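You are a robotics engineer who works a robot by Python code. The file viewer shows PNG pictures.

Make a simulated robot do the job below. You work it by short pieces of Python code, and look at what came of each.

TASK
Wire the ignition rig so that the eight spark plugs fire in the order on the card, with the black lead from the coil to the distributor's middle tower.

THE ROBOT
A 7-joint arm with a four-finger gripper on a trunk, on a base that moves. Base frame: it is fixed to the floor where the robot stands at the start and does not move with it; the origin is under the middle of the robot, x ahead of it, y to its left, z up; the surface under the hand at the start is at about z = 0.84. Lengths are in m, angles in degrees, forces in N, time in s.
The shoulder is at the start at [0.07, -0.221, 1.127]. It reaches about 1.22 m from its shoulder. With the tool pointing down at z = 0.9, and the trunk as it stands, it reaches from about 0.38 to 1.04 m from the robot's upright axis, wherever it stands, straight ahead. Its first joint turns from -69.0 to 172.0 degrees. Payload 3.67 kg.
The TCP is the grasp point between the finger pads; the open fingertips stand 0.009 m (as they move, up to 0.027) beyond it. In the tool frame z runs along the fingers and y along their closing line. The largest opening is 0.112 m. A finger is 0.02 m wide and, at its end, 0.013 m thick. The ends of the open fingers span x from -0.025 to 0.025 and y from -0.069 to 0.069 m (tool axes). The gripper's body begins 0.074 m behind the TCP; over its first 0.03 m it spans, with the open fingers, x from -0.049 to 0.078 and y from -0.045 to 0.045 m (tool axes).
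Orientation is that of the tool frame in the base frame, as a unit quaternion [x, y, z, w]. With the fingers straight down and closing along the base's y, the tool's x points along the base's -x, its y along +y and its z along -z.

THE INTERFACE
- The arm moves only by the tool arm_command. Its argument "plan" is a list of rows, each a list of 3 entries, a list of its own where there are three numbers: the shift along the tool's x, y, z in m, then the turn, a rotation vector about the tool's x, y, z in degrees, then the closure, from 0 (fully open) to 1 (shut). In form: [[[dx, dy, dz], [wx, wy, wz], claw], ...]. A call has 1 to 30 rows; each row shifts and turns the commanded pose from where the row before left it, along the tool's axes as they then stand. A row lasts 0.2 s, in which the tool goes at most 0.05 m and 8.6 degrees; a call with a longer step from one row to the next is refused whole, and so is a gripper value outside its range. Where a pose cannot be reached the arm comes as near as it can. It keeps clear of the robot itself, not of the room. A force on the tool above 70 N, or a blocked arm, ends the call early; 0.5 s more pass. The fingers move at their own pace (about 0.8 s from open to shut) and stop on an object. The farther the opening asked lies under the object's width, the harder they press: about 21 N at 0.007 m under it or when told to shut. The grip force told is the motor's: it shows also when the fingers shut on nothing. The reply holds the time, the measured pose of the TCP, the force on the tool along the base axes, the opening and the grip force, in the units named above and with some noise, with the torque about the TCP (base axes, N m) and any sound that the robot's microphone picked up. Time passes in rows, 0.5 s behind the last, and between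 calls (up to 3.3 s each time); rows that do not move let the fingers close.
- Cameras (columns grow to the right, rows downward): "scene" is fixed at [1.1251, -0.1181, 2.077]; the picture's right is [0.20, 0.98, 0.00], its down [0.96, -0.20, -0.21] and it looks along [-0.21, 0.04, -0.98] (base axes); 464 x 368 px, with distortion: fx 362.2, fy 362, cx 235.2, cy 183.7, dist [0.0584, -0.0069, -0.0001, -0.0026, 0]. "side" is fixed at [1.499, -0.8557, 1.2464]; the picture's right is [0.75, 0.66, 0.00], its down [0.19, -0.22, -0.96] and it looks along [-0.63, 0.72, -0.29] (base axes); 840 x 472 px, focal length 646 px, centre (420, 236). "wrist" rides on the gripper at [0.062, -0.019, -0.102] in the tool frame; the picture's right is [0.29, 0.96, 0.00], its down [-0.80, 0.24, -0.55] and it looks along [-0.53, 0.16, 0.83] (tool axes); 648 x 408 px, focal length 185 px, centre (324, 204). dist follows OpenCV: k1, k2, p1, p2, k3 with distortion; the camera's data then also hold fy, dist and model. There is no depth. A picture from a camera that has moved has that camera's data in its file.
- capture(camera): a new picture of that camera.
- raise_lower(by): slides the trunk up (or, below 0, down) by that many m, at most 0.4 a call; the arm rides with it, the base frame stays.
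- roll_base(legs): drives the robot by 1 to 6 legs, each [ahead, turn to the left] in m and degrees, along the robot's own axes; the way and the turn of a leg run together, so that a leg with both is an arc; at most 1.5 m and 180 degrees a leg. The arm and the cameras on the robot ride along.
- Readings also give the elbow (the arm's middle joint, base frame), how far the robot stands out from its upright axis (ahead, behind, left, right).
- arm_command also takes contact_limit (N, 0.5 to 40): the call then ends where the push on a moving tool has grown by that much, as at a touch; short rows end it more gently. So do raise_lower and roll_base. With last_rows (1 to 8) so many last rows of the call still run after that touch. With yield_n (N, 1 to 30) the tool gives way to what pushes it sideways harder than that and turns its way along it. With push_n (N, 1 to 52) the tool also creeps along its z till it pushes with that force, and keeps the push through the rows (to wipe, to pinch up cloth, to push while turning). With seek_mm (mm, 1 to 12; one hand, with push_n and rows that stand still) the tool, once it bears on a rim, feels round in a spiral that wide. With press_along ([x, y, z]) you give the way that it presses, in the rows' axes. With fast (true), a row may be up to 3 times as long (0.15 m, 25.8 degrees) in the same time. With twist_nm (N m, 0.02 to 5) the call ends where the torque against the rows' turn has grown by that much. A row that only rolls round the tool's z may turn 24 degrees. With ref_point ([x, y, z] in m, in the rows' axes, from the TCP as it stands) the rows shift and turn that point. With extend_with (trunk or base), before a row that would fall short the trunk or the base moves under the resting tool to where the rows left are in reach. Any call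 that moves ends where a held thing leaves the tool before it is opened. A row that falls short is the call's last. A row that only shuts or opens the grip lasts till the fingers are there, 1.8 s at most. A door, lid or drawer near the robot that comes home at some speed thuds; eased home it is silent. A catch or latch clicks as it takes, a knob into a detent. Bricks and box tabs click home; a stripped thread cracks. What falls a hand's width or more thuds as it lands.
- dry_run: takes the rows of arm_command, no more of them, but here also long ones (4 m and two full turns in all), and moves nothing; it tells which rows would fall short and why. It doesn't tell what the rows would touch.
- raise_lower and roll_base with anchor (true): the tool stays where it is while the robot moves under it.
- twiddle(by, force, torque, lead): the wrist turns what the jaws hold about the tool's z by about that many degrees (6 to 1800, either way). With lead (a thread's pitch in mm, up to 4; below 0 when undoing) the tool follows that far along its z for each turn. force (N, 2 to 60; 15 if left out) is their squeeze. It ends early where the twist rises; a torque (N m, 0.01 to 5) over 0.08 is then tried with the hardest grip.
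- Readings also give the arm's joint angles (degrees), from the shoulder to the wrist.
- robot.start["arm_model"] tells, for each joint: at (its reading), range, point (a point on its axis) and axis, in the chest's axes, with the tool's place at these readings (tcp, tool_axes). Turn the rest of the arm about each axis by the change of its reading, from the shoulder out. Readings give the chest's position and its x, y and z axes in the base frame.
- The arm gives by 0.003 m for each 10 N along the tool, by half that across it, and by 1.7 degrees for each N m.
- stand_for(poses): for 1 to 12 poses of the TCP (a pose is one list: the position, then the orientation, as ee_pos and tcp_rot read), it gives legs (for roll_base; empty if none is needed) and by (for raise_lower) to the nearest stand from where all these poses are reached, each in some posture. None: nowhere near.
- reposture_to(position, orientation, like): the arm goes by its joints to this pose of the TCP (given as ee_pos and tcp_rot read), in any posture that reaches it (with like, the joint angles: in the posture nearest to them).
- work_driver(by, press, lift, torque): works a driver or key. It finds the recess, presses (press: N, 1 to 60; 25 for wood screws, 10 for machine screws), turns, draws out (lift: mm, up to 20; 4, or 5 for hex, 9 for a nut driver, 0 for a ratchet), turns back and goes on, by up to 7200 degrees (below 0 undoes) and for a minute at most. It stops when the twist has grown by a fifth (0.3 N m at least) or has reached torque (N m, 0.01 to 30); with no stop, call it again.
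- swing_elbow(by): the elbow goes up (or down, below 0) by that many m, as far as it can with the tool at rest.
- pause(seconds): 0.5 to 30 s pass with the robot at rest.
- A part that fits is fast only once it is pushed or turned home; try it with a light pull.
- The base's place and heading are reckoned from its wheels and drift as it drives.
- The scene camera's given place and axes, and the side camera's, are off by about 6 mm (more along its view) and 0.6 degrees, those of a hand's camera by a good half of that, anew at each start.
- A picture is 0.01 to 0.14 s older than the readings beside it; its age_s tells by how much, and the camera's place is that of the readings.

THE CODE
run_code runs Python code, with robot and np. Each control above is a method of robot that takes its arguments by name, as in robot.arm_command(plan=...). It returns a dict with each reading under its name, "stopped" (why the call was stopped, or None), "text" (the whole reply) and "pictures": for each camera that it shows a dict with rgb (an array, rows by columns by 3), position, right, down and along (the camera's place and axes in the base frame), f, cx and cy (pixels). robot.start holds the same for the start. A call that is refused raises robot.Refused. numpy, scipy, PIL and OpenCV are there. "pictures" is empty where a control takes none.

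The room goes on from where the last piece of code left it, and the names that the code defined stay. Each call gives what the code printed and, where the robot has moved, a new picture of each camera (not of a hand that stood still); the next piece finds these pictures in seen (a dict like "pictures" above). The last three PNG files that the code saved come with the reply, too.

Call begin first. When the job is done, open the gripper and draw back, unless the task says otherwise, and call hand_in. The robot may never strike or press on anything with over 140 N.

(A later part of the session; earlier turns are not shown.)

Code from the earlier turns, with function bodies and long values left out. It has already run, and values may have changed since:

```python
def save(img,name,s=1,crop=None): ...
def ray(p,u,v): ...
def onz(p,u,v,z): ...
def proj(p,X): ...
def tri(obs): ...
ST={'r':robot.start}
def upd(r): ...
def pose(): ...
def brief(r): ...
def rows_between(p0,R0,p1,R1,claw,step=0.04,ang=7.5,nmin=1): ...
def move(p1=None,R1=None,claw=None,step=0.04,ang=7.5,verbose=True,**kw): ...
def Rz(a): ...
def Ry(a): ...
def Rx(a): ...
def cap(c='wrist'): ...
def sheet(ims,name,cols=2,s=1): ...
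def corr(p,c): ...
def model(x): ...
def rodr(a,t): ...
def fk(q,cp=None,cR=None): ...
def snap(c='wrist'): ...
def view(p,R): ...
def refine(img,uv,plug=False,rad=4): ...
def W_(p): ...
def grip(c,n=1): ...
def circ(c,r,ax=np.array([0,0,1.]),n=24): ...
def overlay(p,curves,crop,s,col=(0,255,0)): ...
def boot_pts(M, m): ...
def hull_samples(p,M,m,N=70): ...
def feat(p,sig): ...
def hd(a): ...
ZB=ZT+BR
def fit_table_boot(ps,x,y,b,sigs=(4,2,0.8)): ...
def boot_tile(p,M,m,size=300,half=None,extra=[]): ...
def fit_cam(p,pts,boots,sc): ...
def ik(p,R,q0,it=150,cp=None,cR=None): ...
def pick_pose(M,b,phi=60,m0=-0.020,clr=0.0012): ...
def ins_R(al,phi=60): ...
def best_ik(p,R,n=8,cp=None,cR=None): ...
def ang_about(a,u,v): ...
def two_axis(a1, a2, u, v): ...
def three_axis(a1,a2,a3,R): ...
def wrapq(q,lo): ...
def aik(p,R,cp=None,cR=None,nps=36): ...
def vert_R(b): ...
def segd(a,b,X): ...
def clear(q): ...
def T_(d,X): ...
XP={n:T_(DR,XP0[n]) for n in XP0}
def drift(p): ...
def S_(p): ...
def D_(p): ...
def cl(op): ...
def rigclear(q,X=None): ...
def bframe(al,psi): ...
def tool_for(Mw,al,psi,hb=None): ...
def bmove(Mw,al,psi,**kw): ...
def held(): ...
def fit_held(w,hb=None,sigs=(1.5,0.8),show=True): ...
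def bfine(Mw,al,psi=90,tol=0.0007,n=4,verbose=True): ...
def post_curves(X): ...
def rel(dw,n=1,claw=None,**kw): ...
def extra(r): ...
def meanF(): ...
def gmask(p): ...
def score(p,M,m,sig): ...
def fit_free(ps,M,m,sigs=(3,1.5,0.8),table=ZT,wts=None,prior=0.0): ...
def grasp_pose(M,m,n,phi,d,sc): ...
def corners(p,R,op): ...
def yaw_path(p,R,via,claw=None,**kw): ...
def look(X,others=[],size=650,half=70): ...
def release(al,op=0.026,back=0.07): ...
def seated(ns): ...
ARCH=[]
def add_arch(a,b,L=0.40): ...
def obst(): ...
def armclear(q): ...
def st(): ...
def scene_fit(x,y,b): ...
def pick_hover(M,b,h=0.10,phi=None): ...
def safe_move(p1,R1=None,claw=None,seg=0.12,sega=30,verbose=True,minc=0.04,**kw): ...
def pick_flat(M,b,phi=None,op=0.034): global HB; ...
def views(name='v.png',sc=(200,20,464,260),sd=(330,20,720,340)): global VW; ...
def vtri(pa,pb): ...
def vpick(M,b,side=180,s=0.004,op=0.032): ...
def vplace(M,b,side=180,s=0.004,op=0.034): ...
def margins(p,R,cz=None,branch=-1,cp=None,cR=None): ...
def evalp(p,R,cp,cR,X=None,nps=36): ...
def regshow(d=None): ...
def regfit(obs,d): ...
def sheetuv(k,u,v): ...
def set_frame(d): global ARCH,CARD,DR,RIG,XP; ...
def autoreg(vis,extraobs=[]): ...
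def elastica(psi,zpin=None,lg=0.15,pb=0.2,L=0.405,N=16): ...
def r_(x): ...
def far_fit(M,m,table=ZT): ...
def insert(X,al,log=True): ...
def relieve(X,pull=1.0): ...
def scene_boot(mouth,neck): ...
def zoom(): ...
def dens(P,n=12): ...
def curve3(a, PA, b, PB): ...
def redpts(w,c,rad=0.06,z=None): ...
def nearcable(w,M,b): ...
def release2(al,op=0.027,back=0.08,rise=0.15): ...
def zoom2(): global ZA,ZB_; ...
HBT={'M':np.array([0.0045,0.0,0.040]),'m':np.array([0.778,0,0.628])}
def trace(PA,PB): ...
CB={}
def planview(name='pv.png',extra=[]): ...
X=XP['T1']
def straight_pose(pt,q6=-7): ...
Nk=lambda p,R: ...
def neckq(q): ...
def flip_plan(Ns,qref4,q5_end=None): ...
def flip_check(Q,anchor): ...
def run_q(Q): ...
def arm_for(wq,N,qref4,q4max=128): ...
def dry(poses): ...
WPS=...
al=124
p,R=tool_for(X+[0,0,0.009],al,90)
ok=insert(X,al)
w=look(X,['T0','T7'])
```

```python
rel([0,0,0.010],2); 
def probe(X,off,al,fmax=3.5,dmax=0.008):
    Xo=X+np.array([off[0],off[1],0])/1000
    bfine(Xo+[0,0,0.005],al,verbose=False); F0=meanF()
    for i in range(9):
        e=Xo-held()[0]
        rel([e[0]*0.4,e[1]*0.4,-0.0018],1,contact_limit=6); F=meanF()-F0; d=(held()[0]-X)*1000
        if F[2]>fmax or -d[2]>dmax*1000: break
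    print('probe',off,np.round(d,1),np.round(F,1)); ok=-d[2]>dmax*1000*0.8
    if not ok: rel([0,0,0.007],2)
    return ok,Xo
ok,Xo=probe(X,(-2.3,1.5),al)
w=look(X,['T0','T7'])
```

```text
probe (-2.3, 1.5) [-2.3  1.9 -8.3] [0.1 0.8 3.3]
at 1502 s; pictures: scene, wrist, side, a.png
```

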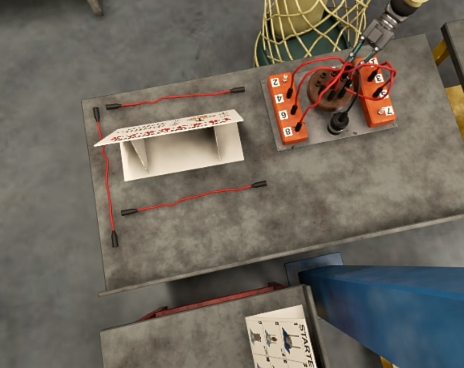

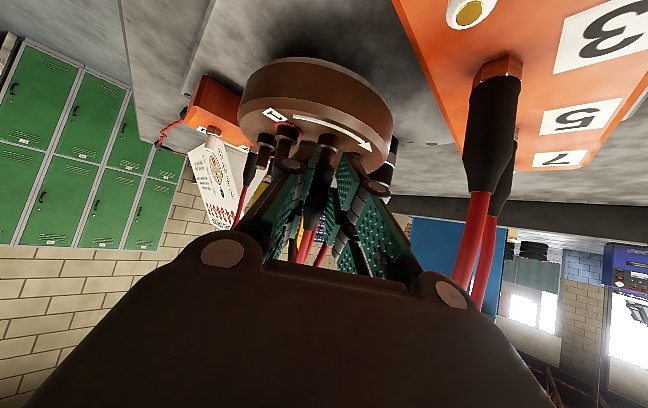

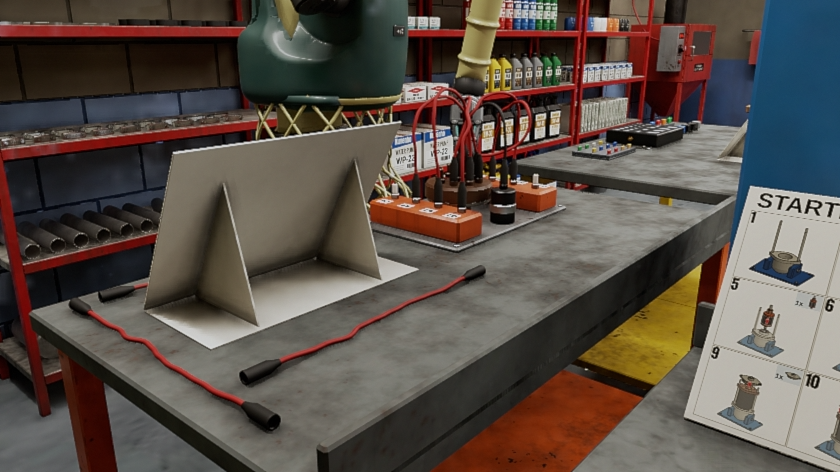

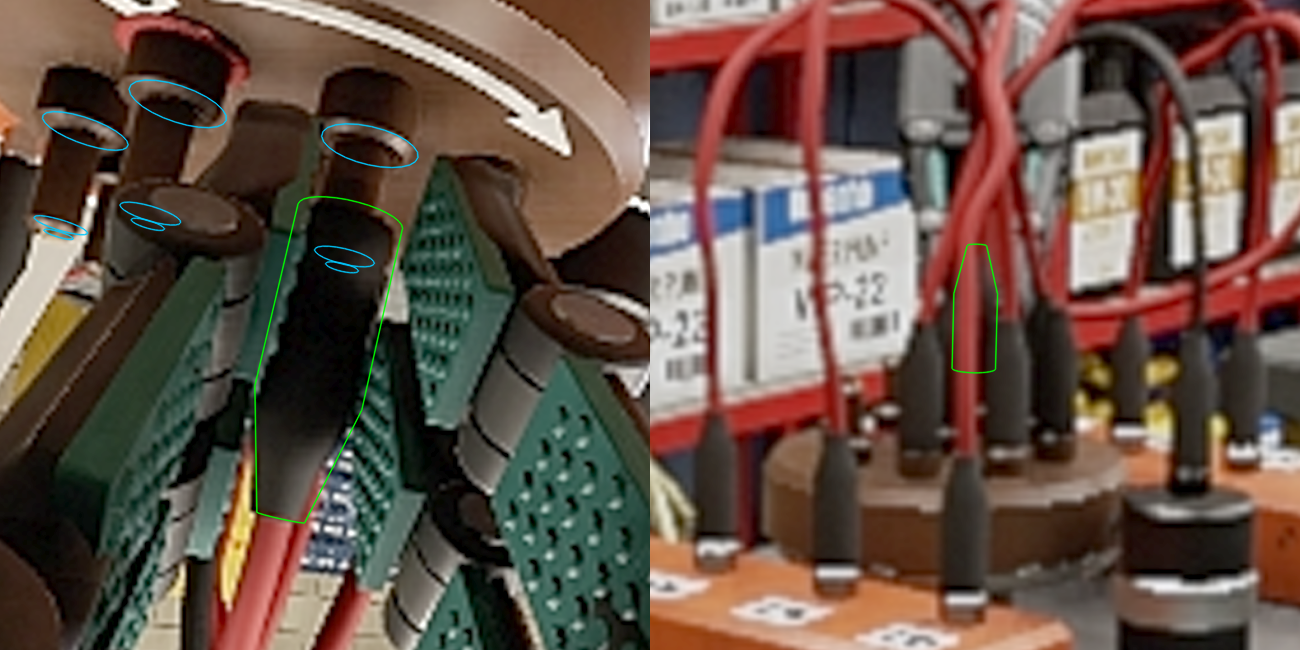

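```python
ok=insert(Xo,al)
if ok: relieve(Xo)
w=look(X,['T0','T7'])
```

```text
[ -0.9   0.1 -11.7] [-1.4  2.4  0.5] 0.0184
[ -0.9  -1.  -14.6] [-0.2 -0.7  1.2] 0.0184
[ -0.3   0.6 -16.8] [-0.8 -1.2  4.7] 0.0184
[  0.2   1.  -16.4] [-2.4 -1.1  7.1] 0.0184
[ -0.3   0.5 -21.1] [0.1 0.1 7.1] 0.0184
[ -0.6   1.3 -22.1] [ 2.3 -2.   7.6] 0.0184 heard: snap
[ -0.5   1.2 -22. ] [ 0.8  0.2 12.6] 0.0184
[ -0.4   1.2 -22. ] [-0.5 -1.5 19.1] 0.0184
snapped True ['heard: snap']
pull [-1.4  0.4 -3.2] depth 21.8 []
at 1517 s; pictures: scene, wrist, side, a.png
```

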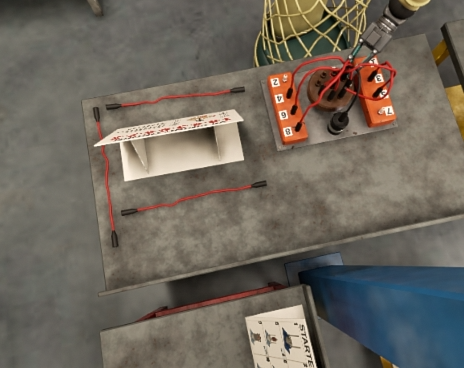

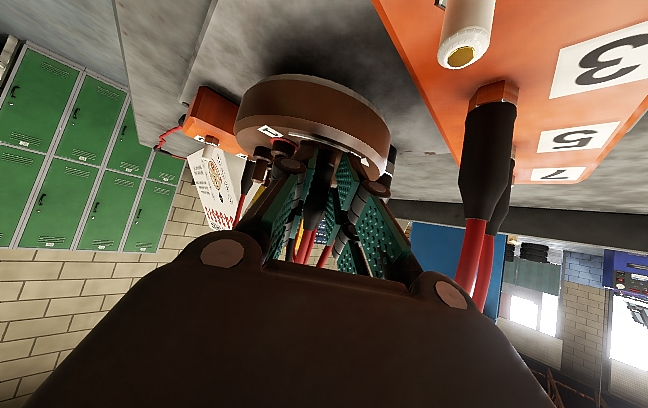

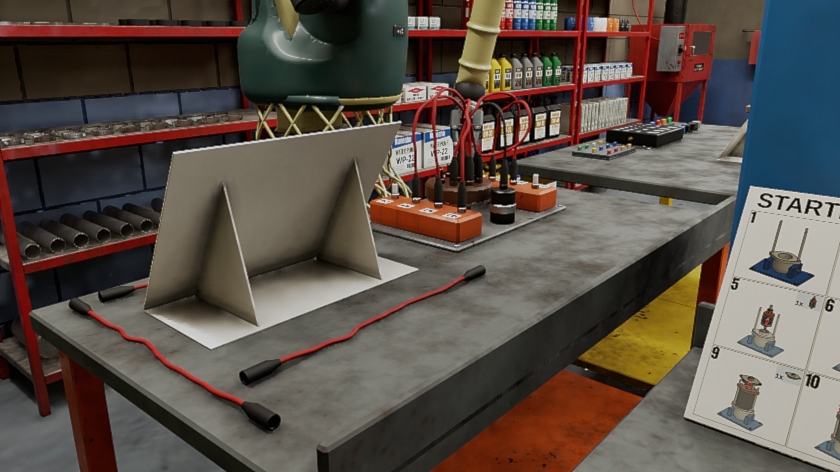

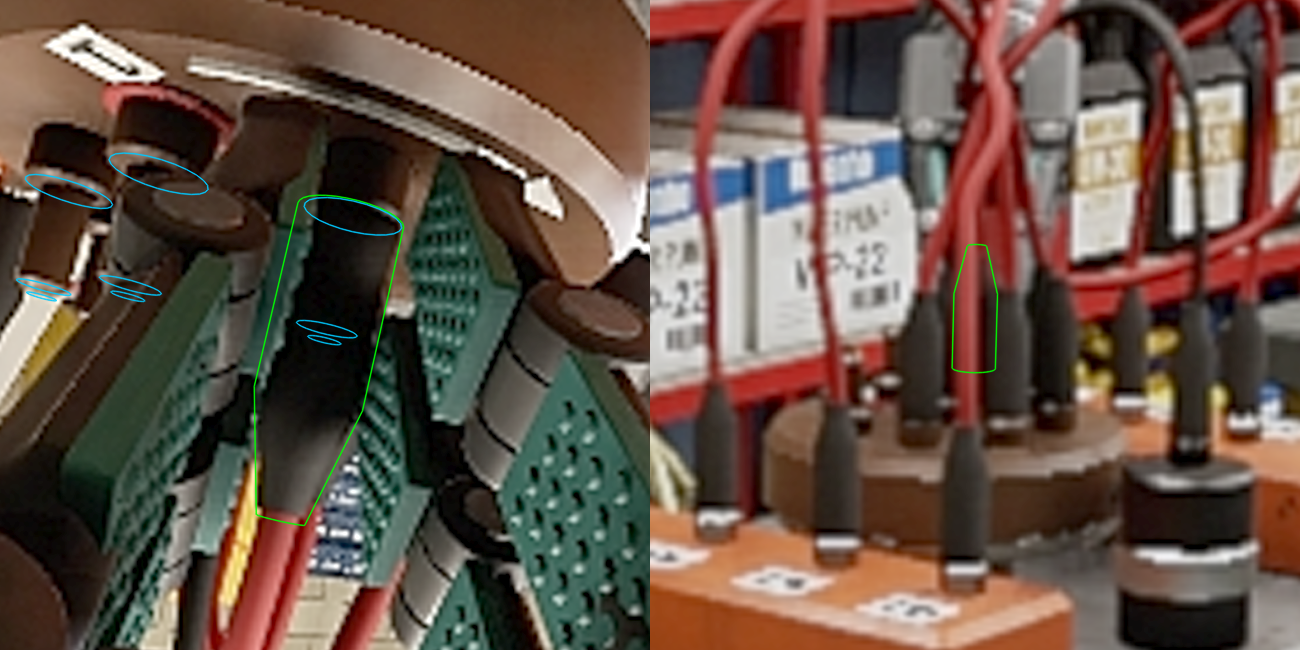

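```python
p,R=pose()
grip(cl(0.025),2)
for d in [hd(al)*0.016+[0,0,0.014], hd(al)*0.042+[0,0,0.045]]:
    r=move(p+d,R,step=0.006,contact_limit=3.5)
    if r['stopped']: raise RuntimeError(r['text'])
seated(['T1'])
safe_move(p+hd(118)*0.12+[0,0,0.12],R,step=0.012,contact_limit=3)
safe_move([0.58,0.56,1.2],R)
zoom2()
cp=np.array(ST['r']['chest position']); cR=np.array(ST['r']['chest axes']).T
for a_ in [-115,-125,-135,-145]:
    print('alpha',a_)
    for Mw in [XP['T6']+hd(a_)*0.025+[0,0,0.19],XP['T6']+[0,0,0.009],XP['T6']-[0,0,0.023]]:
        p,R=tool_for(Mw,a_,90,HBT); A_=[a for a in aik(p,R,cp,cR,144) if a[2][2]>1.3]
        print('  ',[[(round(a[0],1),np.round(a[1]).astype(int).tolist()) for a in A_ if np.sign(a[1][5])==sg][:1] for sg in (-1,1)])
```

```text
t=1517.5 pos=[0.585, 0.3785, 0.9654] F=[0.0, 0.1, -0.1] T=[0.01, 0.01, 0.0] op=0.0251 gf=0.1 stop=None
t=1518.8 pos=[0.5743, 0.3919, 0.9817] F=[0.3, 0.1, 0.1] T=[0.01, -0.05, -0.03] op=0.0251 gf=0.0 stop=None err [-0.4 -1.2  1.4] 0.0
t=1520.8 pos=[0.5585, 0.4153, 1.0102] F=[-0.8, -0.3, 0.2] T=[-0.03, 0.03, 0.0] op=0.0251 gf=0.1 stop=None err [-1.6  0.7 -1.1] 0.11
t=1526.5 pos=[0.5268, 0.4857, 1.0861] F=[-0.5, -0.1, -0.3] op=0.0251 err [-0.5 -0.1 -0.2] q [130 -10  34 134  95  71   4] card 0.56 rig 0.18 
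t=1528.1 pos=[0.581, 0.5585, 1.1991] F=[0.9, 0.1, -0.3] op=0.0251 err [ 1.  -1.5 -0.9] q [139  -5  42 125 106  78 -14] card 0.63 rig 0.26 
alpha -115
   [[(np.float64(8.0), [161, 31, -38, 136, 67, -44, -163])], [(np.float64(8.0), [155, 24, -39, 136, -107, 53, 12])]]
   [[(np.float64(14.9), [13, 98, 128, 129, -47, -11, -72])], [(np.float64(14.9), [126, 27, -27, 129, -87, 59, -9])]]
   [[(np.float64(17.1), [20, 95, 119, 127, -51, -11, -70])], [(np.float64(17.1), [121, 28, -25, 127, -85, 60, -11])]]
alpha -125
   [[(np.float64(3.1), [-12, 144, 142, 141, 78, -33, -168])], [(np.float64(3.1), [155, 22, -40, 141, -94, 52, 8])]]
   [[(np.float64(11.0), [137, 48, -22, 133, 101, -37, 161])], [(np.float64(11.0), [125, 26, -28, 133, -75, 63, -12])]]
   [[(np.float64(13.2), [131, 49, -19, 131, 103, -39, 158])], [(np.float64(13.2), [120, 27, -25, 131, -73, 64, -13])]]
alpha -135
   [[], []]
   [[(np.float64(7.2), [126, 30, -25, 137, 116, -61, 164])], [(np.float64(7.2), [123, 24, -27, 137, -63, 67, -13])]]
   [[(np.float64(9.5), [121, 31, -23, 134, 118, -63, 162])], [(np.float64(9.5), [118, 25, -25, 134, -61, 69, -14])]]
alpha -145
   [[], []]
   [[(np.float64(3.8), [121, 22, -25, 140, 129, -73, 168])], [(np.float64(3.8), [121, 22, -25, 140, -51, 73, -12])]]
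   [[(np.float64(6.2), [117, 26, -21, 138, 130, -71, 164])], [(np.float64(6.2), [116, 22, -23, 138, -50, 75, -13])]]
at 1529 s; pictures: scene, wrist, side, s.png, za.png, zb.png
```

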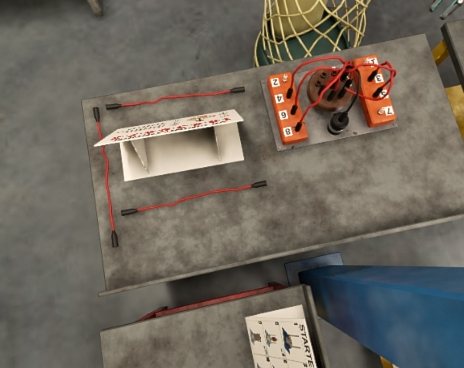

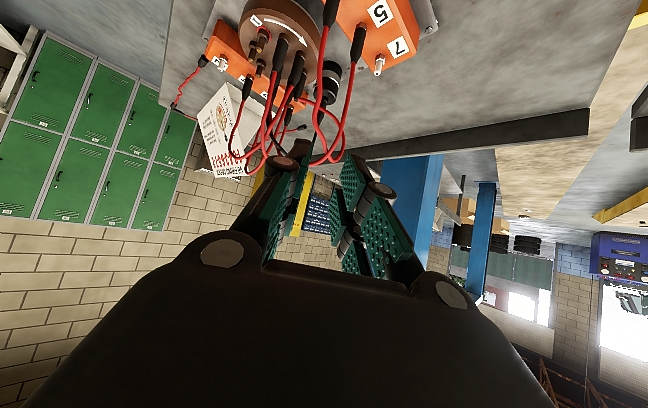

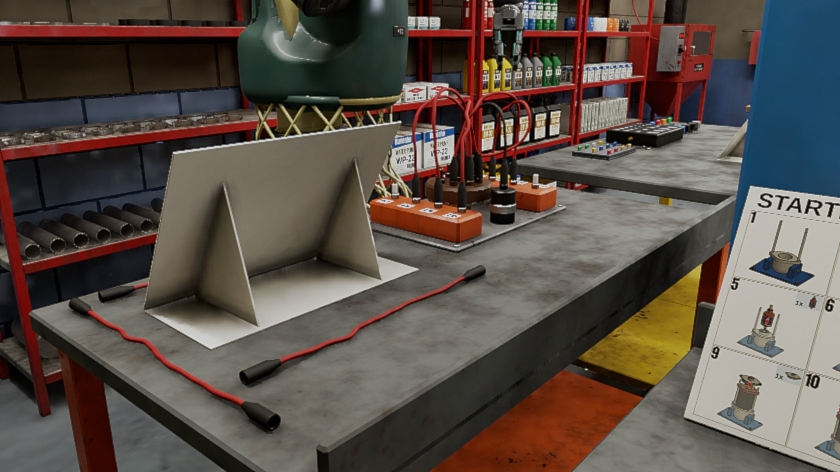

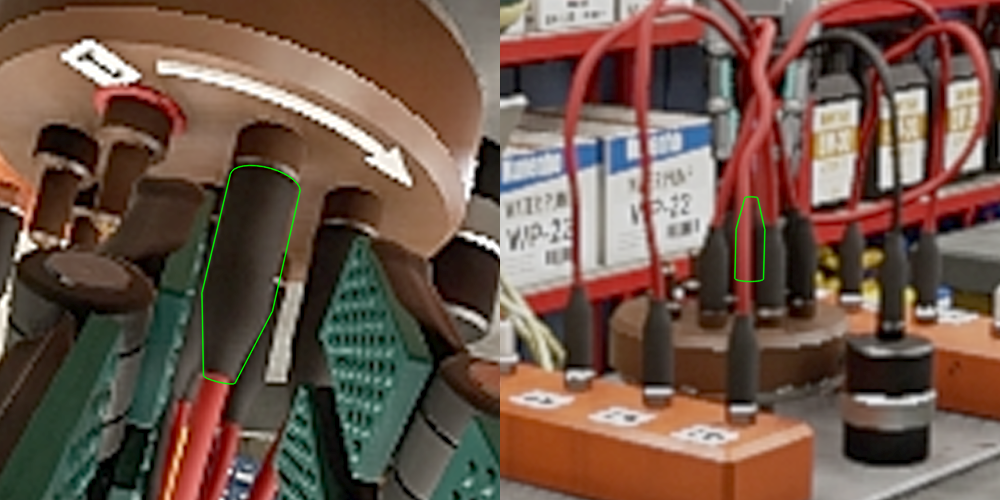

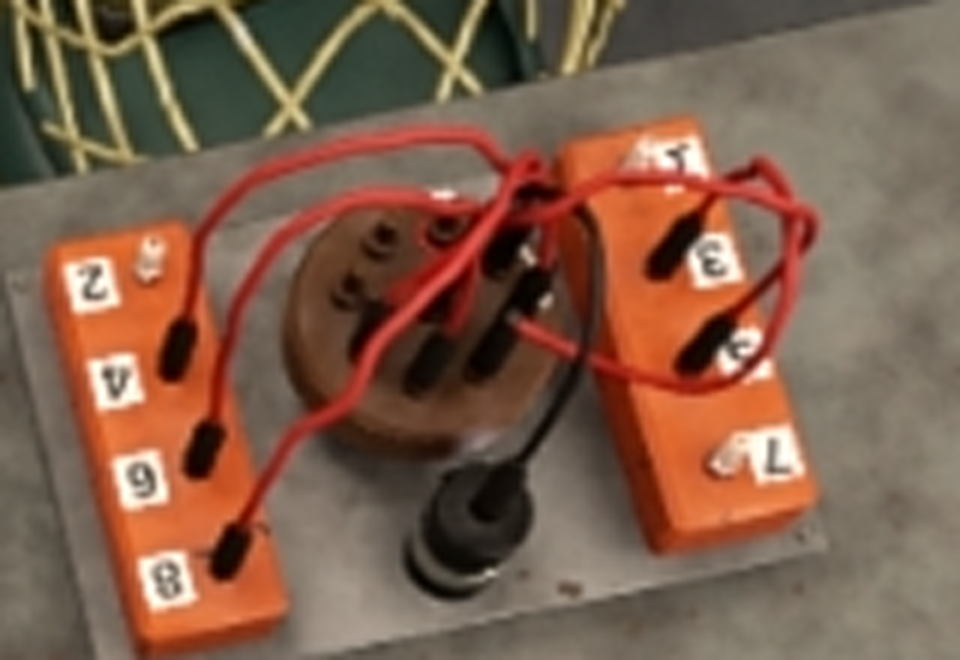

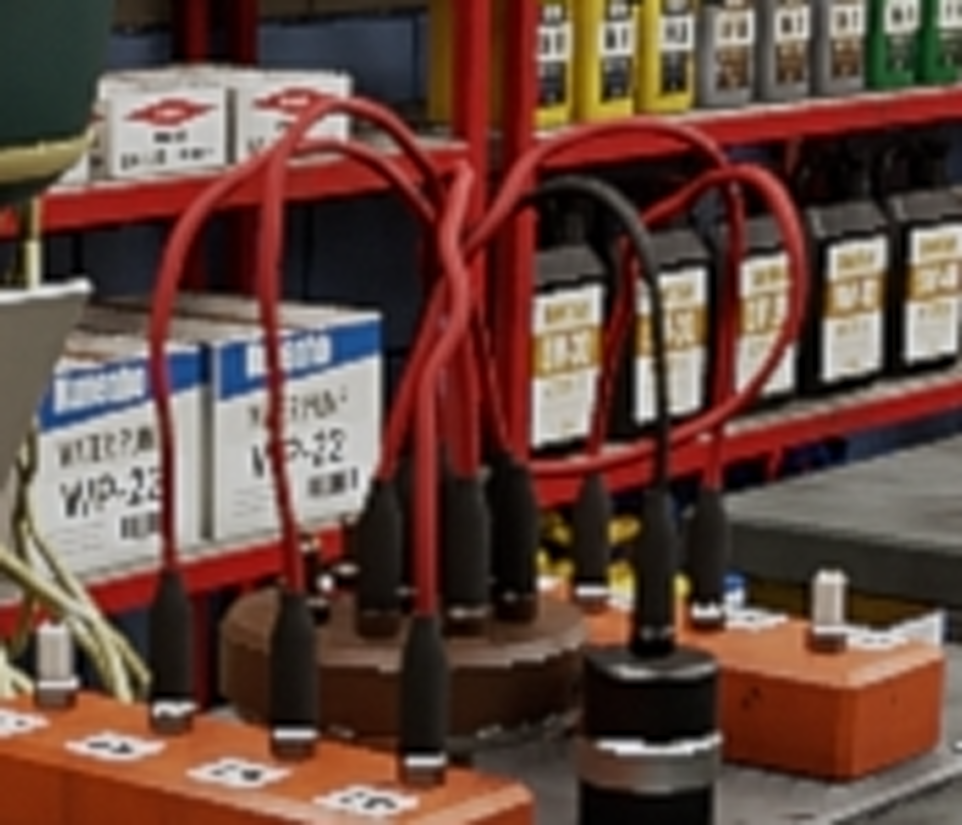

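```python
CB['8']=trace([(245,525),(290,440),(345,402),(375,345),(430,290),(485,225),(520,165),(540,165),(530,200),(515,230)],[(425,612),(425,470),(428,370),(458,320),(452,240),(462,170),(466,175),(462,260),(450,360),(445,450)])
print(CB['8'][::4])
t=np.linspace(0,1,30)[:,None]
pts8=np.array([[0.735,0.163,0.966],[0.728,0.175,1.04],[0.705,0.22,1.085],[0.67,0.275,1.11],[0.635,0.315,1.115],[0.612,0.34,1.07],[0.6015,0.353,0.992]])
CB['8']=np.c_[dens(pts8,5),np.zeros(31)]
ARCH[:]=[C_[:,:3] for C_ in CB.values()]
safe_move([0.78,0.56,1.27],pose()[1])
q0=np.array(ST['r']['joint angles']); print(q0)
Qb=[q0,arm_for([55,30,25],[0.86,0.50,1.29],[148,0,15,105]),arm_for([10,8,70],[0.90,0.48,1.29],[150,0,5,105]),arm_for([-5,-12,80],[0.89,0.47,1.28],[150,0,5,105]),arm_for([-10,-45,60],[0.88,0.45,1.25],[145,0,5,95])]
flip_check(Qb,XP['P8'])
run_q(Qb)
```

```text
[[0.7322 0.1641 0.9669 0.0002]
 [0.7227 0.175  1.0492 0.0003]
 [0.7182 0.1993 1.0726 0.0001]
 [0.7075 0.2101 1.1062 0.0008]
 [0.6908 0.2382 1.1189 0.    ]
 [0.6629 0.2755 1.1146 0.0011]
 [0.638  0.304  1.1116 0.005 ]
 [0.6363 0.3123 1.1103 0.0014]
 [0.6381 0.3145 1.0826 0.0001]
 [0.615  0.3381 1.0049 0.0003]]
t=1531.4 pos=[0.7816, 0.5607, 1.2682] F=[0.9, 0.1, 0.5] op=0.0251 err [ 1.6  0.7 -1.8] q [136   1  35 103 102  80 -38] card 0.62 rig 0.27 
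[136.1   0.8  35.  103.4 101.7  80.3 -38.1]
[149.   0.  15. 117.  55.  30.  25.] maxd 0.526 minz 1.23 clear 0.233 z axis [ 0.78 -0.01 -0.62] x axis [-0.24  0.92 -0.31]
[150.  -0.   5. 112.  10.   8.  70.] maxd 0.519 minz 1.236 clear 0.233 z axis [ 0.68  0.2  -0.7 ] x axis [-0.37  0.92 -0.1 ]
[149.   0.   5. 107.  -5. -12.  80.] maxd 0.504 minz 1.241 clear 0.249 z axis [ 0.48  0.15 -0.86] x axis [-0.46  0.88 -0.1 ]
[143.   0.   5.  96. -10. -45.  60.] maxd 0.488 minz 1.213 clear 0.258 z axis [ 0.07 -0.06 -1.  ] x axis [-0.78  0.62 -0.09]
t=1533.7 pos=[0.8476, 0.5352, 1.2806] F=[0.3, 1.0, -0.4] T=[0.01, 0.0, -0.04] op=0.0251 gf=0.1 stop=None [149.   0.  15. 117.  55.  30.  25.] 1.3736 []
t=1535.6 pos=[0.8835, 0.5147, 1.2903] F=[-0.1, 0.4, 0.2] T=[0.0, -0.02, -0.01] op=0.0251 gf=0.0 stop=None [150.   0.   6. 112.  14.   8.  66.] 1.374 []
t=1536.9 pos=[0.8701, 0.5045, 1.2807] F=[-0.7, 0.7, 0.1] T=[-0.02, 0.0, 0.01] op=0.0251 gf=0.0 stop=None [149.  -1.   4. 107.  -1. -12.  76.] 1.3747 []
t=1538.5 pos=[0.8488, 0.4715, 1.2518] F=[-0.8, -0.3, -0.6] T=[0.03, 0.01, -0.01] op=0.0251 gf=0.1 stop=None [143.   0.   5.  96. -10. -45.  60.] 1.3734 []
at 1538 s; pictures: scene, wrist, side
```

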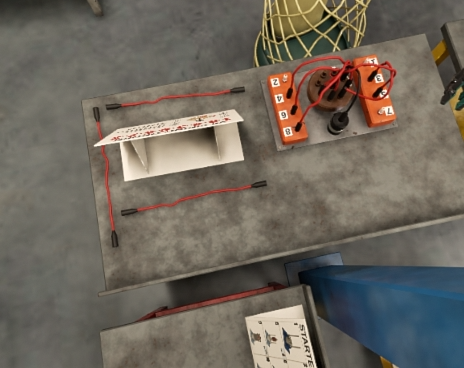

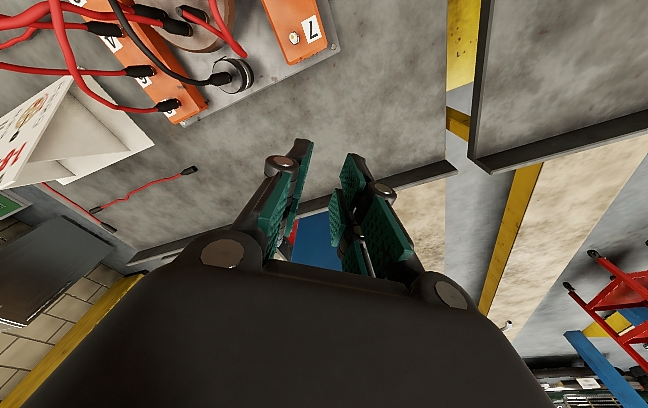

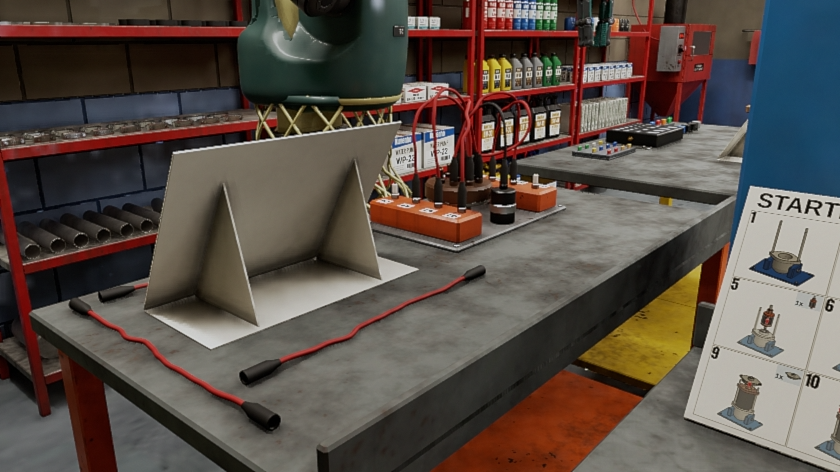

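```python
r=upd(robot.raise_lower(by=-0.11,anchor=True)); print(brief(r),r['chest position'])
M,b=scene_boot((266,183.3),(251,185.7))
safe_move([0.92,0.30,1.15],vert_R(-160),claw=cl(0.032))
safe_move([0.90,0.06,1.03],vert_R(b+180))
w=W_(snap()); M,b,sc=fit_table_boot([w],M[0],M[1],b); print(M,b,sc)
vpick(M,b)
safe_move([0.93,0.20,0.895],vert_R(-100),step=0.015)
safe_move([0.975,0.44,0.895],vert_R(-97),step=0.015)
M,b=vplace([0.976,0.445,ZB],83)
```

```text
t=1540.8 pos=[0.8506, 0.4734, 1.2529] F=[0.9, -0.6, 0.1] T=[0.02, 0.02, 0.01] op=0.0251 gf=0.1 stop=None [0.0295, 0.5117, 1.2634]
scene [0.8822 0.0234 0.8505] 90.3 0.61
t=1545.1 pos=[0.9219, 0.2997, 1.1521] F=[0.3, -0.8, 0.2] op=0.0313 err [ 1.9 -0.3  2.1] q [138  25  12  84 -32 -59   1] card 0.33 rig 0.23 
t=1550.3 pos=[0.8994, 0.0594, 1.0302] F=[0.2, -0.3, -0.5] op=0.0313 err [-0.6 -0.6  0.2] q [134  50  15  83 -54 -60 -74] card 0.12 rig 0.19 
[0.8839 0.0244 0.8505] 88.96659263538041 0.7266372131173463
t=1554.7 pos=[0.8829, 0.0214, 0.9191] F=[-0.2, -0.2, 0.0] op=0.0313 err [-0.9  1.  -0.2] q [ 126   31  -13   82  -11  -39 -102] card 0.08 rig 0.17 
[0.8825 0.0239 0.8505] 89.22944233987312 0.6659898121733019
t=1558.3 pos=[0.8794, 0.0202, 0.8718] F=[1.2, -0.6, -0.1] T=[-0.04, 0.02, 0.01] op=0.0313 gf=0.0 stop=None err [-3.1  0.3  2.5] 0.17
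t=1559.1 pos=[0.8798, 0.0197, 0.8722] F=[-0.7, 0.4, -0.5] T=[-0.03, -0.01, 0.04] op=0.0187 gf=21.5 stop=None
t=1560.5 pos=[0.8822, 0.0194, 0.8973] F=[0.0, -0.2, -1.1] op=0.0187 err [ 2.4 -0.3  0.1] q [ 124   32  -12   81  -10  -38 -104] card 0.07 rig 0.17 
t=1564.7 pos=[0.928, 0.1989, 0.8944] F=[-0.1, -0.1, -0.6] op=0.0187 err [-2.  -1.1 -0.6] q [120  18  -7  81  -3 -37 -86] card 0.21 rig 0.14 
t=1569.7 pos=[0.9714, 0.4384, 0.8931] F=[0.2, 0.3, -0.1] op=0.0187 err [-3.6 -1.6 -1.9] q [114   1  -2  71   2 -42 -75] card 0.41 rig 0.13 
t=1570.4 pos=[0.9778, 0.4409, 0.8888] F=[-0.4, 0.2, -0.4] op=0.0187 err [ 2.3 -0.1  0.8] q [113   1  -2  70   1 -43 -75] card 0.41 rig 0.13 
t=1572.6 pos=[0.9752, 0.4423, 0.873] F=[-0.3, 0.2, 0.7] T=[-0.04, 0.0, -0.05] op=0.0187 gf=20.9 stop=stopped in row 7: the force on the tool changed by as much as was asked; the commanded pose now lies on the row's line, as far along as the tool got err [-0.3  1.3  5. ] 0.38
t=1573.4 pos=[0.975, 0.4422, 0.873] F=[-0.1, 0.4, 0.5] T=[0.01, 0.01, 0.0] op=0.0338 gf=0.1 stop=None
t=1575.7 pos=[0.9758, 0.4403, 0.9482] F=[-0.4, -0.4, 0.4] op=0.0338 err [ 0.3 -0.7 -1.8] q [118   2  -1  72   1 -46 -74] card 0.42 rig 0.17 
[0.9768 0.4443 0.8505] 83.39856797364035 0.7683571769936896
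at 1576 s; pictures: scene, wrist, side, a.png, b.png
```

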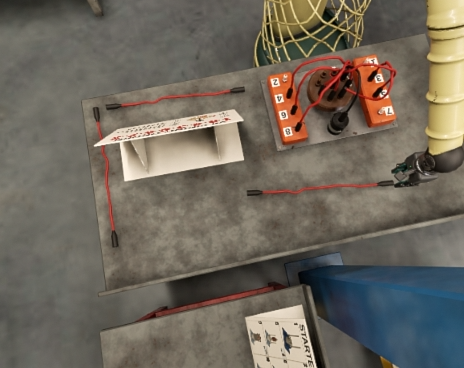

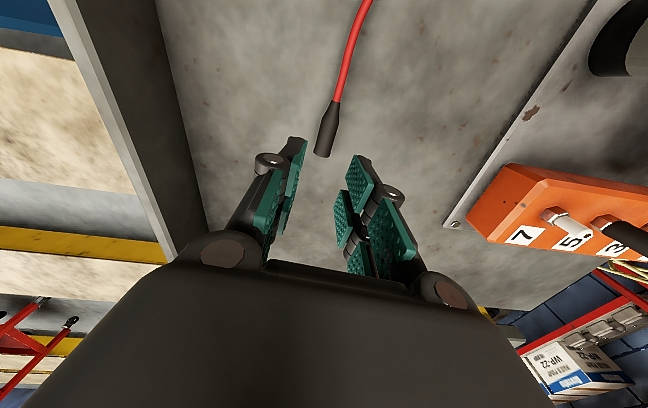

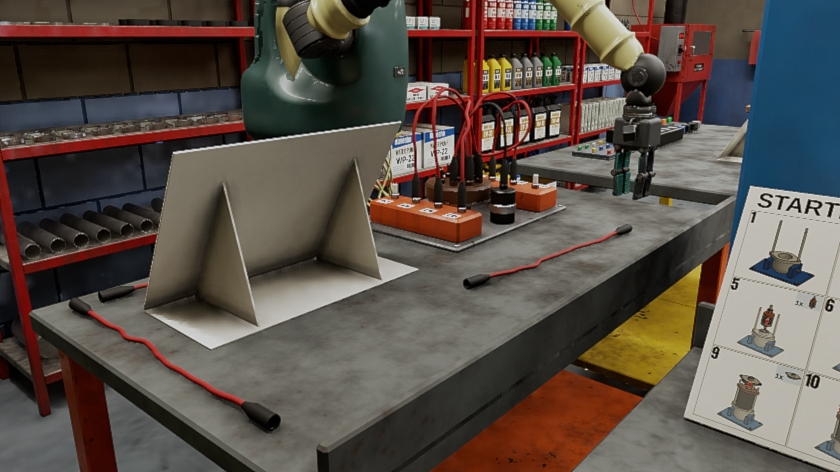

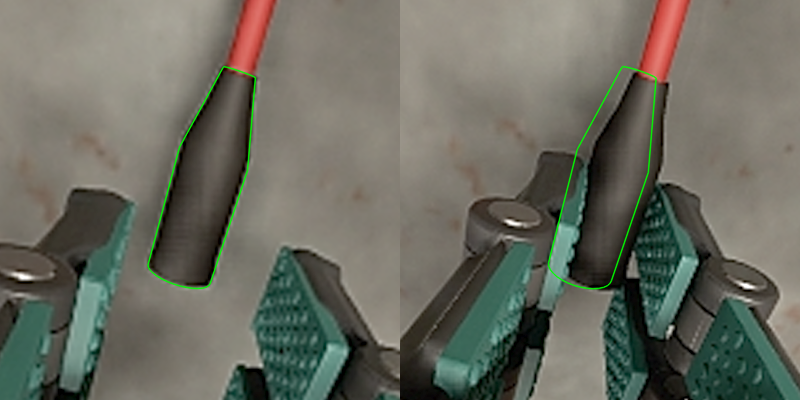

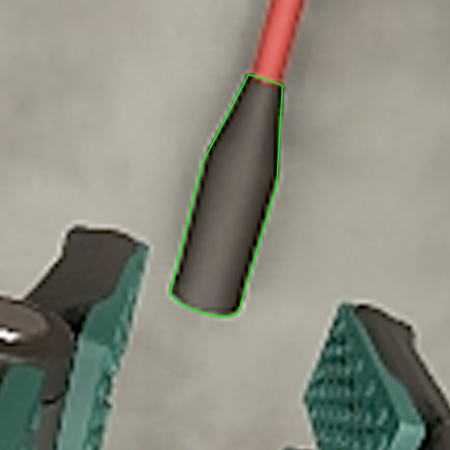

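```python
M,b=scene_boot((246.5,193.2),(263,192.5))
M0=-0.021
pk,Rk=pick_pose(M,b,58,M0)
safe_move([0.95,0.20,1.06],Rk)
M,b=pick_hover(M,b,0.10)
b3=pick_flat(M,b,58,op=0.032); print(b3, held())
```

```text
scene [ 0.9023 -0.0503  0.8505] -101.3 0.59
t=1581.1 pos=[0.9503, 0.1995, 1.0575] F=[0.2, 0.1, -0.3] op=0.0338 err [ 0.3 -0.5 -2.5] q [112 -14 -33  71 -22 -66 -63] card 0.31 rig 0.16 
t=1583.8 pos=[0.9074, -0.016, 0.9776] F=[-0.2, -0.4, 0.0] op=0.0338 err [-0.7  4.8  0.3] q [107  -1 -39  76 -27 -48 -62] card 0.16 rig 0.12 
hover fit [ 0.9045 -0.0472  0.8505] -98.9 0.72
at pick: q [ 98.  -1. -38.  71. -27. -45. -58.] e 0.0001 card 0.192 rig 0.057
t=1586.3 pos=[0.9124, -0.0156, 0.9023] F=[0.0, 0.1, -0.4] op=0.032 err [ 3.3  1.9 -1. ] q [100  -1 -39  72 -27 -46 -60] card 0.19 rig 0.07 
[ 0.9026 -0.0504  0.8505] -99.5 0.63
t=1588.0 pos=[0.9054, -0.0211, 0.8851] F=[-0.2, -0.2, -0.2] T=[-0.04, -0.01, 0.0] op=0.032 gf=0.1 stop=None err [-2.2 -0.3 -0.5] 0.28
t=1589.2 pos=[0.9062, -0.0209, 0.8788] F=[0.1, -0.4, -0.1] T=[0.05, -0.02, 0.06] op=0.032 gf=0.0 stop=None err [-1.4 -0.1  1.2] 0.37
corner 2.6
corner 1.3
in tool [-0.0078 -0.0019  0.0382] [ 0.5306 -0.0109  0.8476] 0.43
t=1591.0 pos=[0.9059, -0.0208, 0.8775] F=[1.0, -0.9, 1.1] T=[-0.03, -0.01, 0.0] op=0.0184 gf=20.8 stop=None
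{'M': array([-0.0081,  0.0003,  0.0379]), 'm': array([0.5306, 0.    , 0.8476])}
t=1592.9 pos=[0.9074, -0.022, 0.9373] F=[-0.7, -0.3, 0.3] op=0.0184 err [ 1.6 -1.2 -0.2] q [103  -1 -39  75 -27 -46 -61] card 0.17 rig 0.1 
held fit [ 0.1853 -1.1223  2.1788 -2.5281  0.5072] [-0.0089 -0.0006  0.0407] [0.4927 0.0089 0.8702] 0.45
-99.20559597625878 (array([ 0.9023, -0.0491,  0.9105]), array([-0.1715, -0.9852, -0.0012]))
at 1593 s; pictures: scene, wrist, side, a.png
```

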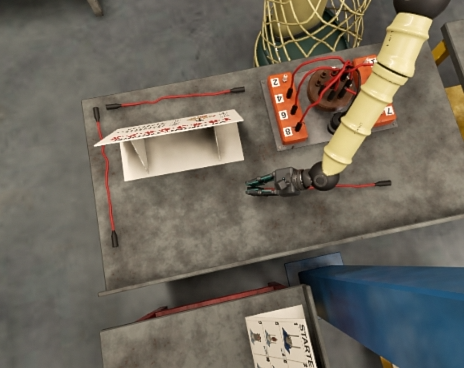

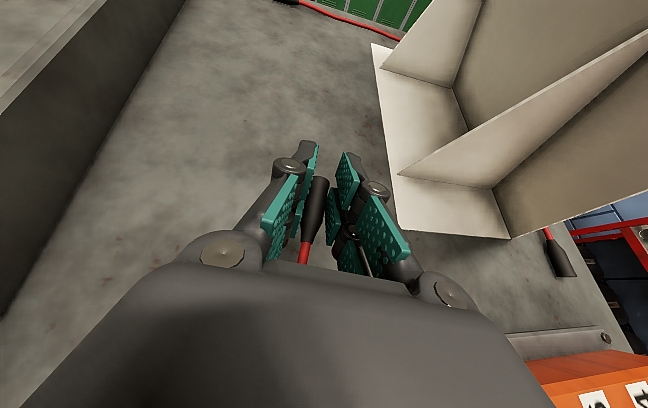

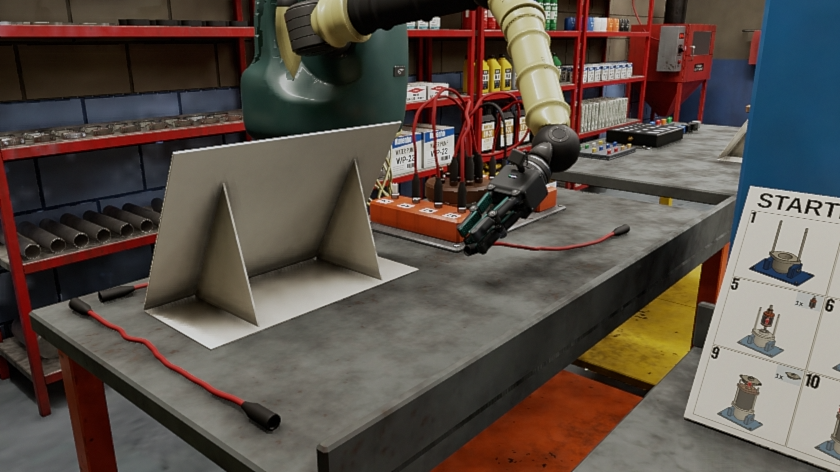

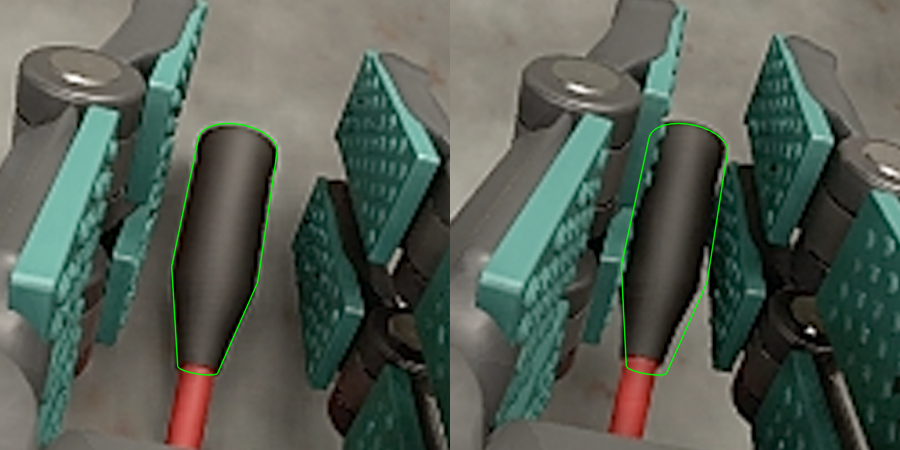

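```python
HB={'M':np.array([-0.0086,-0.0003,0.0398]),'m':np.array([0.51,0,0.86])}
upd(robot.swing_elbow(by=0.1))
bmove([0.92,0.03,1.02],-99,25)
bmove([0.94,0.14,1.12],-99,50)
bmove([0.95,0.22,1.21],-102,70)
bmove([0.87,0.28,1.22],-135,70)
bmove([0.82,0.38,1.22],180,70)
bmove([0.85,0.50,1.21],135,70)
upd(robot.pause(seconds=1.5))
bmove([0.855,0.49,1.135],135,70,step=0.015)
upd(robot.pause(seconds=1))
bmove([0.853,0.493,1.122],135,70,step=0.005)
bmove([0.84,0.53,1.07],128,74,step=0.01)
views('v.png',sc=(260,20,464,260),sd=(430,0,760,320))
```

```text
t=1597.0 pos=[0.9203, 0.0444, 1.0567] F=[-0.6, 0.6, -0.5] op=0.0184 err [-1.8 -0.8 -1. ] q [129  20  -9  80 -49 -57 -59] card 0.16 rig 0.2 
t=1599.5 pos=[0.9387, 0.1384, 1.1622] F=[-0.4, -0.1, -0.5] op=0.0184 err [-0.7  0.4  1.5] q [139  28   3  78 -36 -64 -68] card 0.24 rig 0.27 
t=1600.7 pos=[0.9441, 0.2049, 1.2491] F=[0.6, -0.1, 0.2] op=0.0184 err [-2.3  0.3  1.6] q [143  34  12  76 -26 -68 -69] card 0.31 rig 0.32 
t=1603.5 pos=[0.8592, 0.2665, 1.2551] F=[0.4, 0.1, 0.8] op=0.0184 err [ 0.6 -2.5 -2.4] q [156  25   2  96 -20 -52 -33] card 0.32 rig 0.26 
t=1605.9 pos=[0.8041, 0.3834, 1.2571] F=[0.2, 0.3, -0.7] op=0.0184 err [-0.1  3.1 -0.4] q [158   2  -3 106  -4 -42  10] card 0.41 rig 0.23 
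t=1609.2 pos=[0.8366, 0.5077, 1.2484] F=[0.3, 0.3, -1.2] op=0.0184 err [-2.4 -3.7  0.9] q [151 -14  -3  94   6 -52  58] card 0.53 rig 0.26 
t=1612.4 pos=[0.8433, 0.5033, 1.1711] F=[-1.4, -0.9, -0.9] op=0.0184 err [-0.7  1.9 -1.4] q [146 -12  -1  96   2 -44  61] card 0.5 rig 0.2 
t=1615.3 pos=[0.8412, 0.5014, 1.1613] F=[0.7, 0.1, -0.7] op=0.0184 err [-0.8 -3.   1.8] q [146 -12  -2  97   2 -44  61] card 0.5 rig 0.19 
t=1617.4 pos=[0.8287, 0.5446, 1.1036] F=[0.3, -0.1, 0.5] op=0.0184 err [-0.2 -0.1 -2.7] q [142 -15   3  97  -7 -40  80] card 0.54 rig 0.17
at 1618 s; pictures: scene, wrist, side, v.png
```

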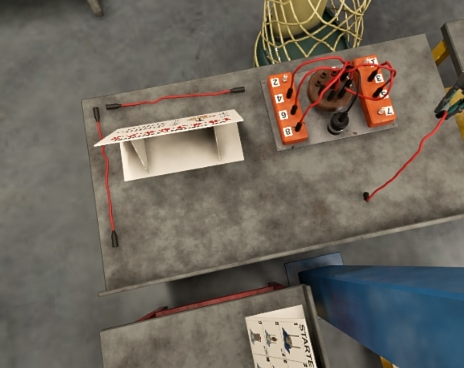

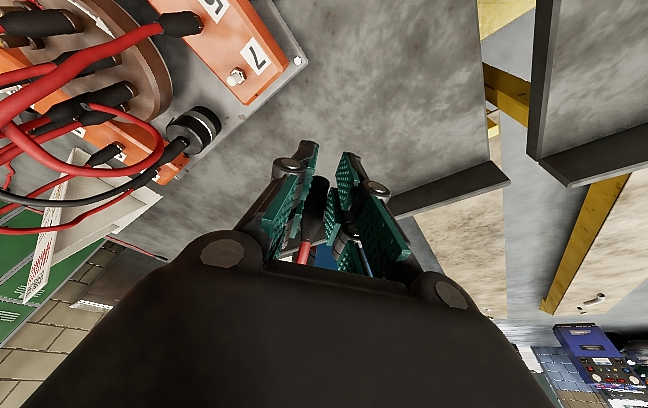

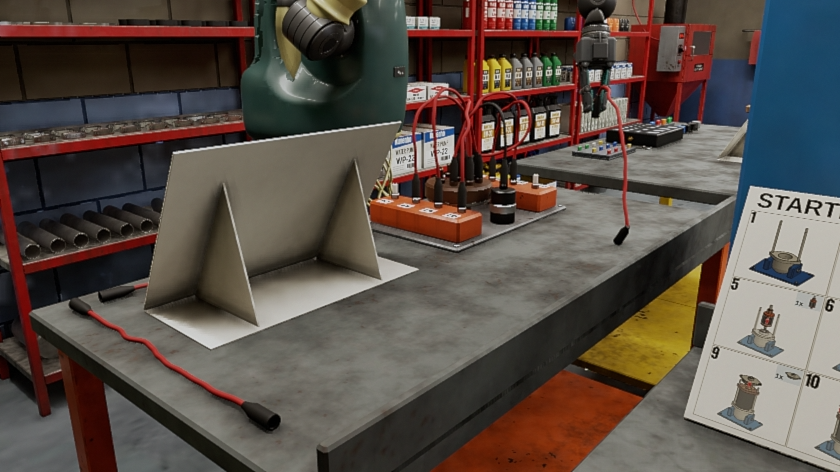

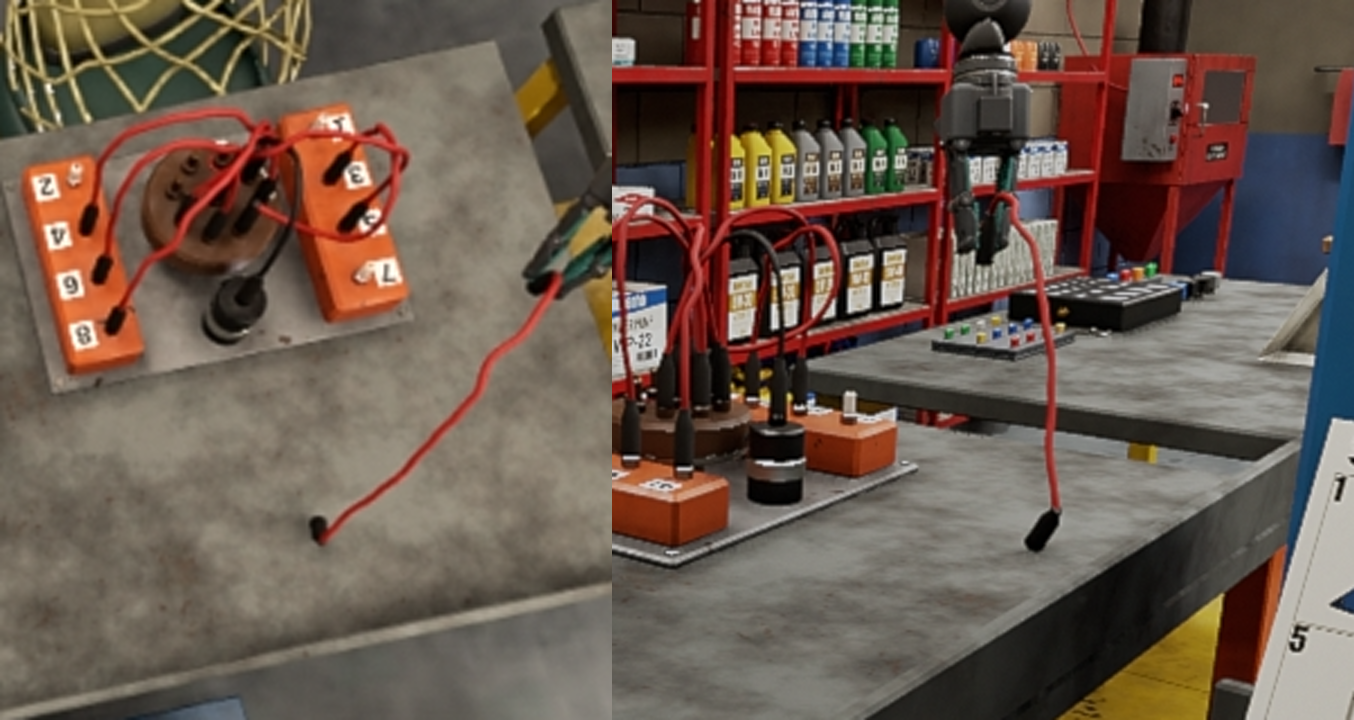

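```python
OFF=np.array([-0.0011,0.0007,0]); X=XP['P7']+OFF; al=80
bmove([0.80,0.53,1.0],100,85,step=0.015)
bmove([0.76,0.49,0.96],al,90,step=0.012)
p,R=tool_for(X+[0,0,0.009],al,90); move(p,R,step=0.008,contact_limit=3.5)
bfine(X+[0,0,0.009],al)
w=look(X,[]); Mf,mf=fit_held(w); print(meanF())
views('v.png',sc=(260,20,464,260),sd=(430,0,760,320))
```

```text
t=1622.1 pos=[0.7963, 0.5546, 1.0326] F=[-0.9, 1.4, -0.5] op=0.0184 err [ 0.3 -0.1  0.5] q [134 -13  11  96 -32 -50 132] card 0.56 rig 0.15 
t=1623.8 pos=[0.7637, 0.52, 0.9893] F=[0.3, -0.7, -0.9] op=0.0184 err [-1.4  2.8 -0.5] q [130 -15   7  95 -24 -55 144] card 0.53 rig 0.12 
t=1626.0 pos=[0.7451, 0.4796, 0.9726] F=[0.1, 0.4, -0.1] T=[0.03, 0.01, 0.0] op=0.0184 gf=20.7 stop=None err [ 1.8 -1.5 -0.5] 0.19
fine 1 [-0.4 -0.3  0.6] [-0.0003 -0.0045 -0.9998]
held fit [ 2.1011  0.4568 -1.5515  4.9541 -1.7468] [-0.0047 -0.0006  0.0371] [ 0.5822 -0.0305  0.8125] 0.31
[ 0.35 -0.16 -0.31]
at 1630 s; pictures: scene, wrist, side, a.png, v.png
```

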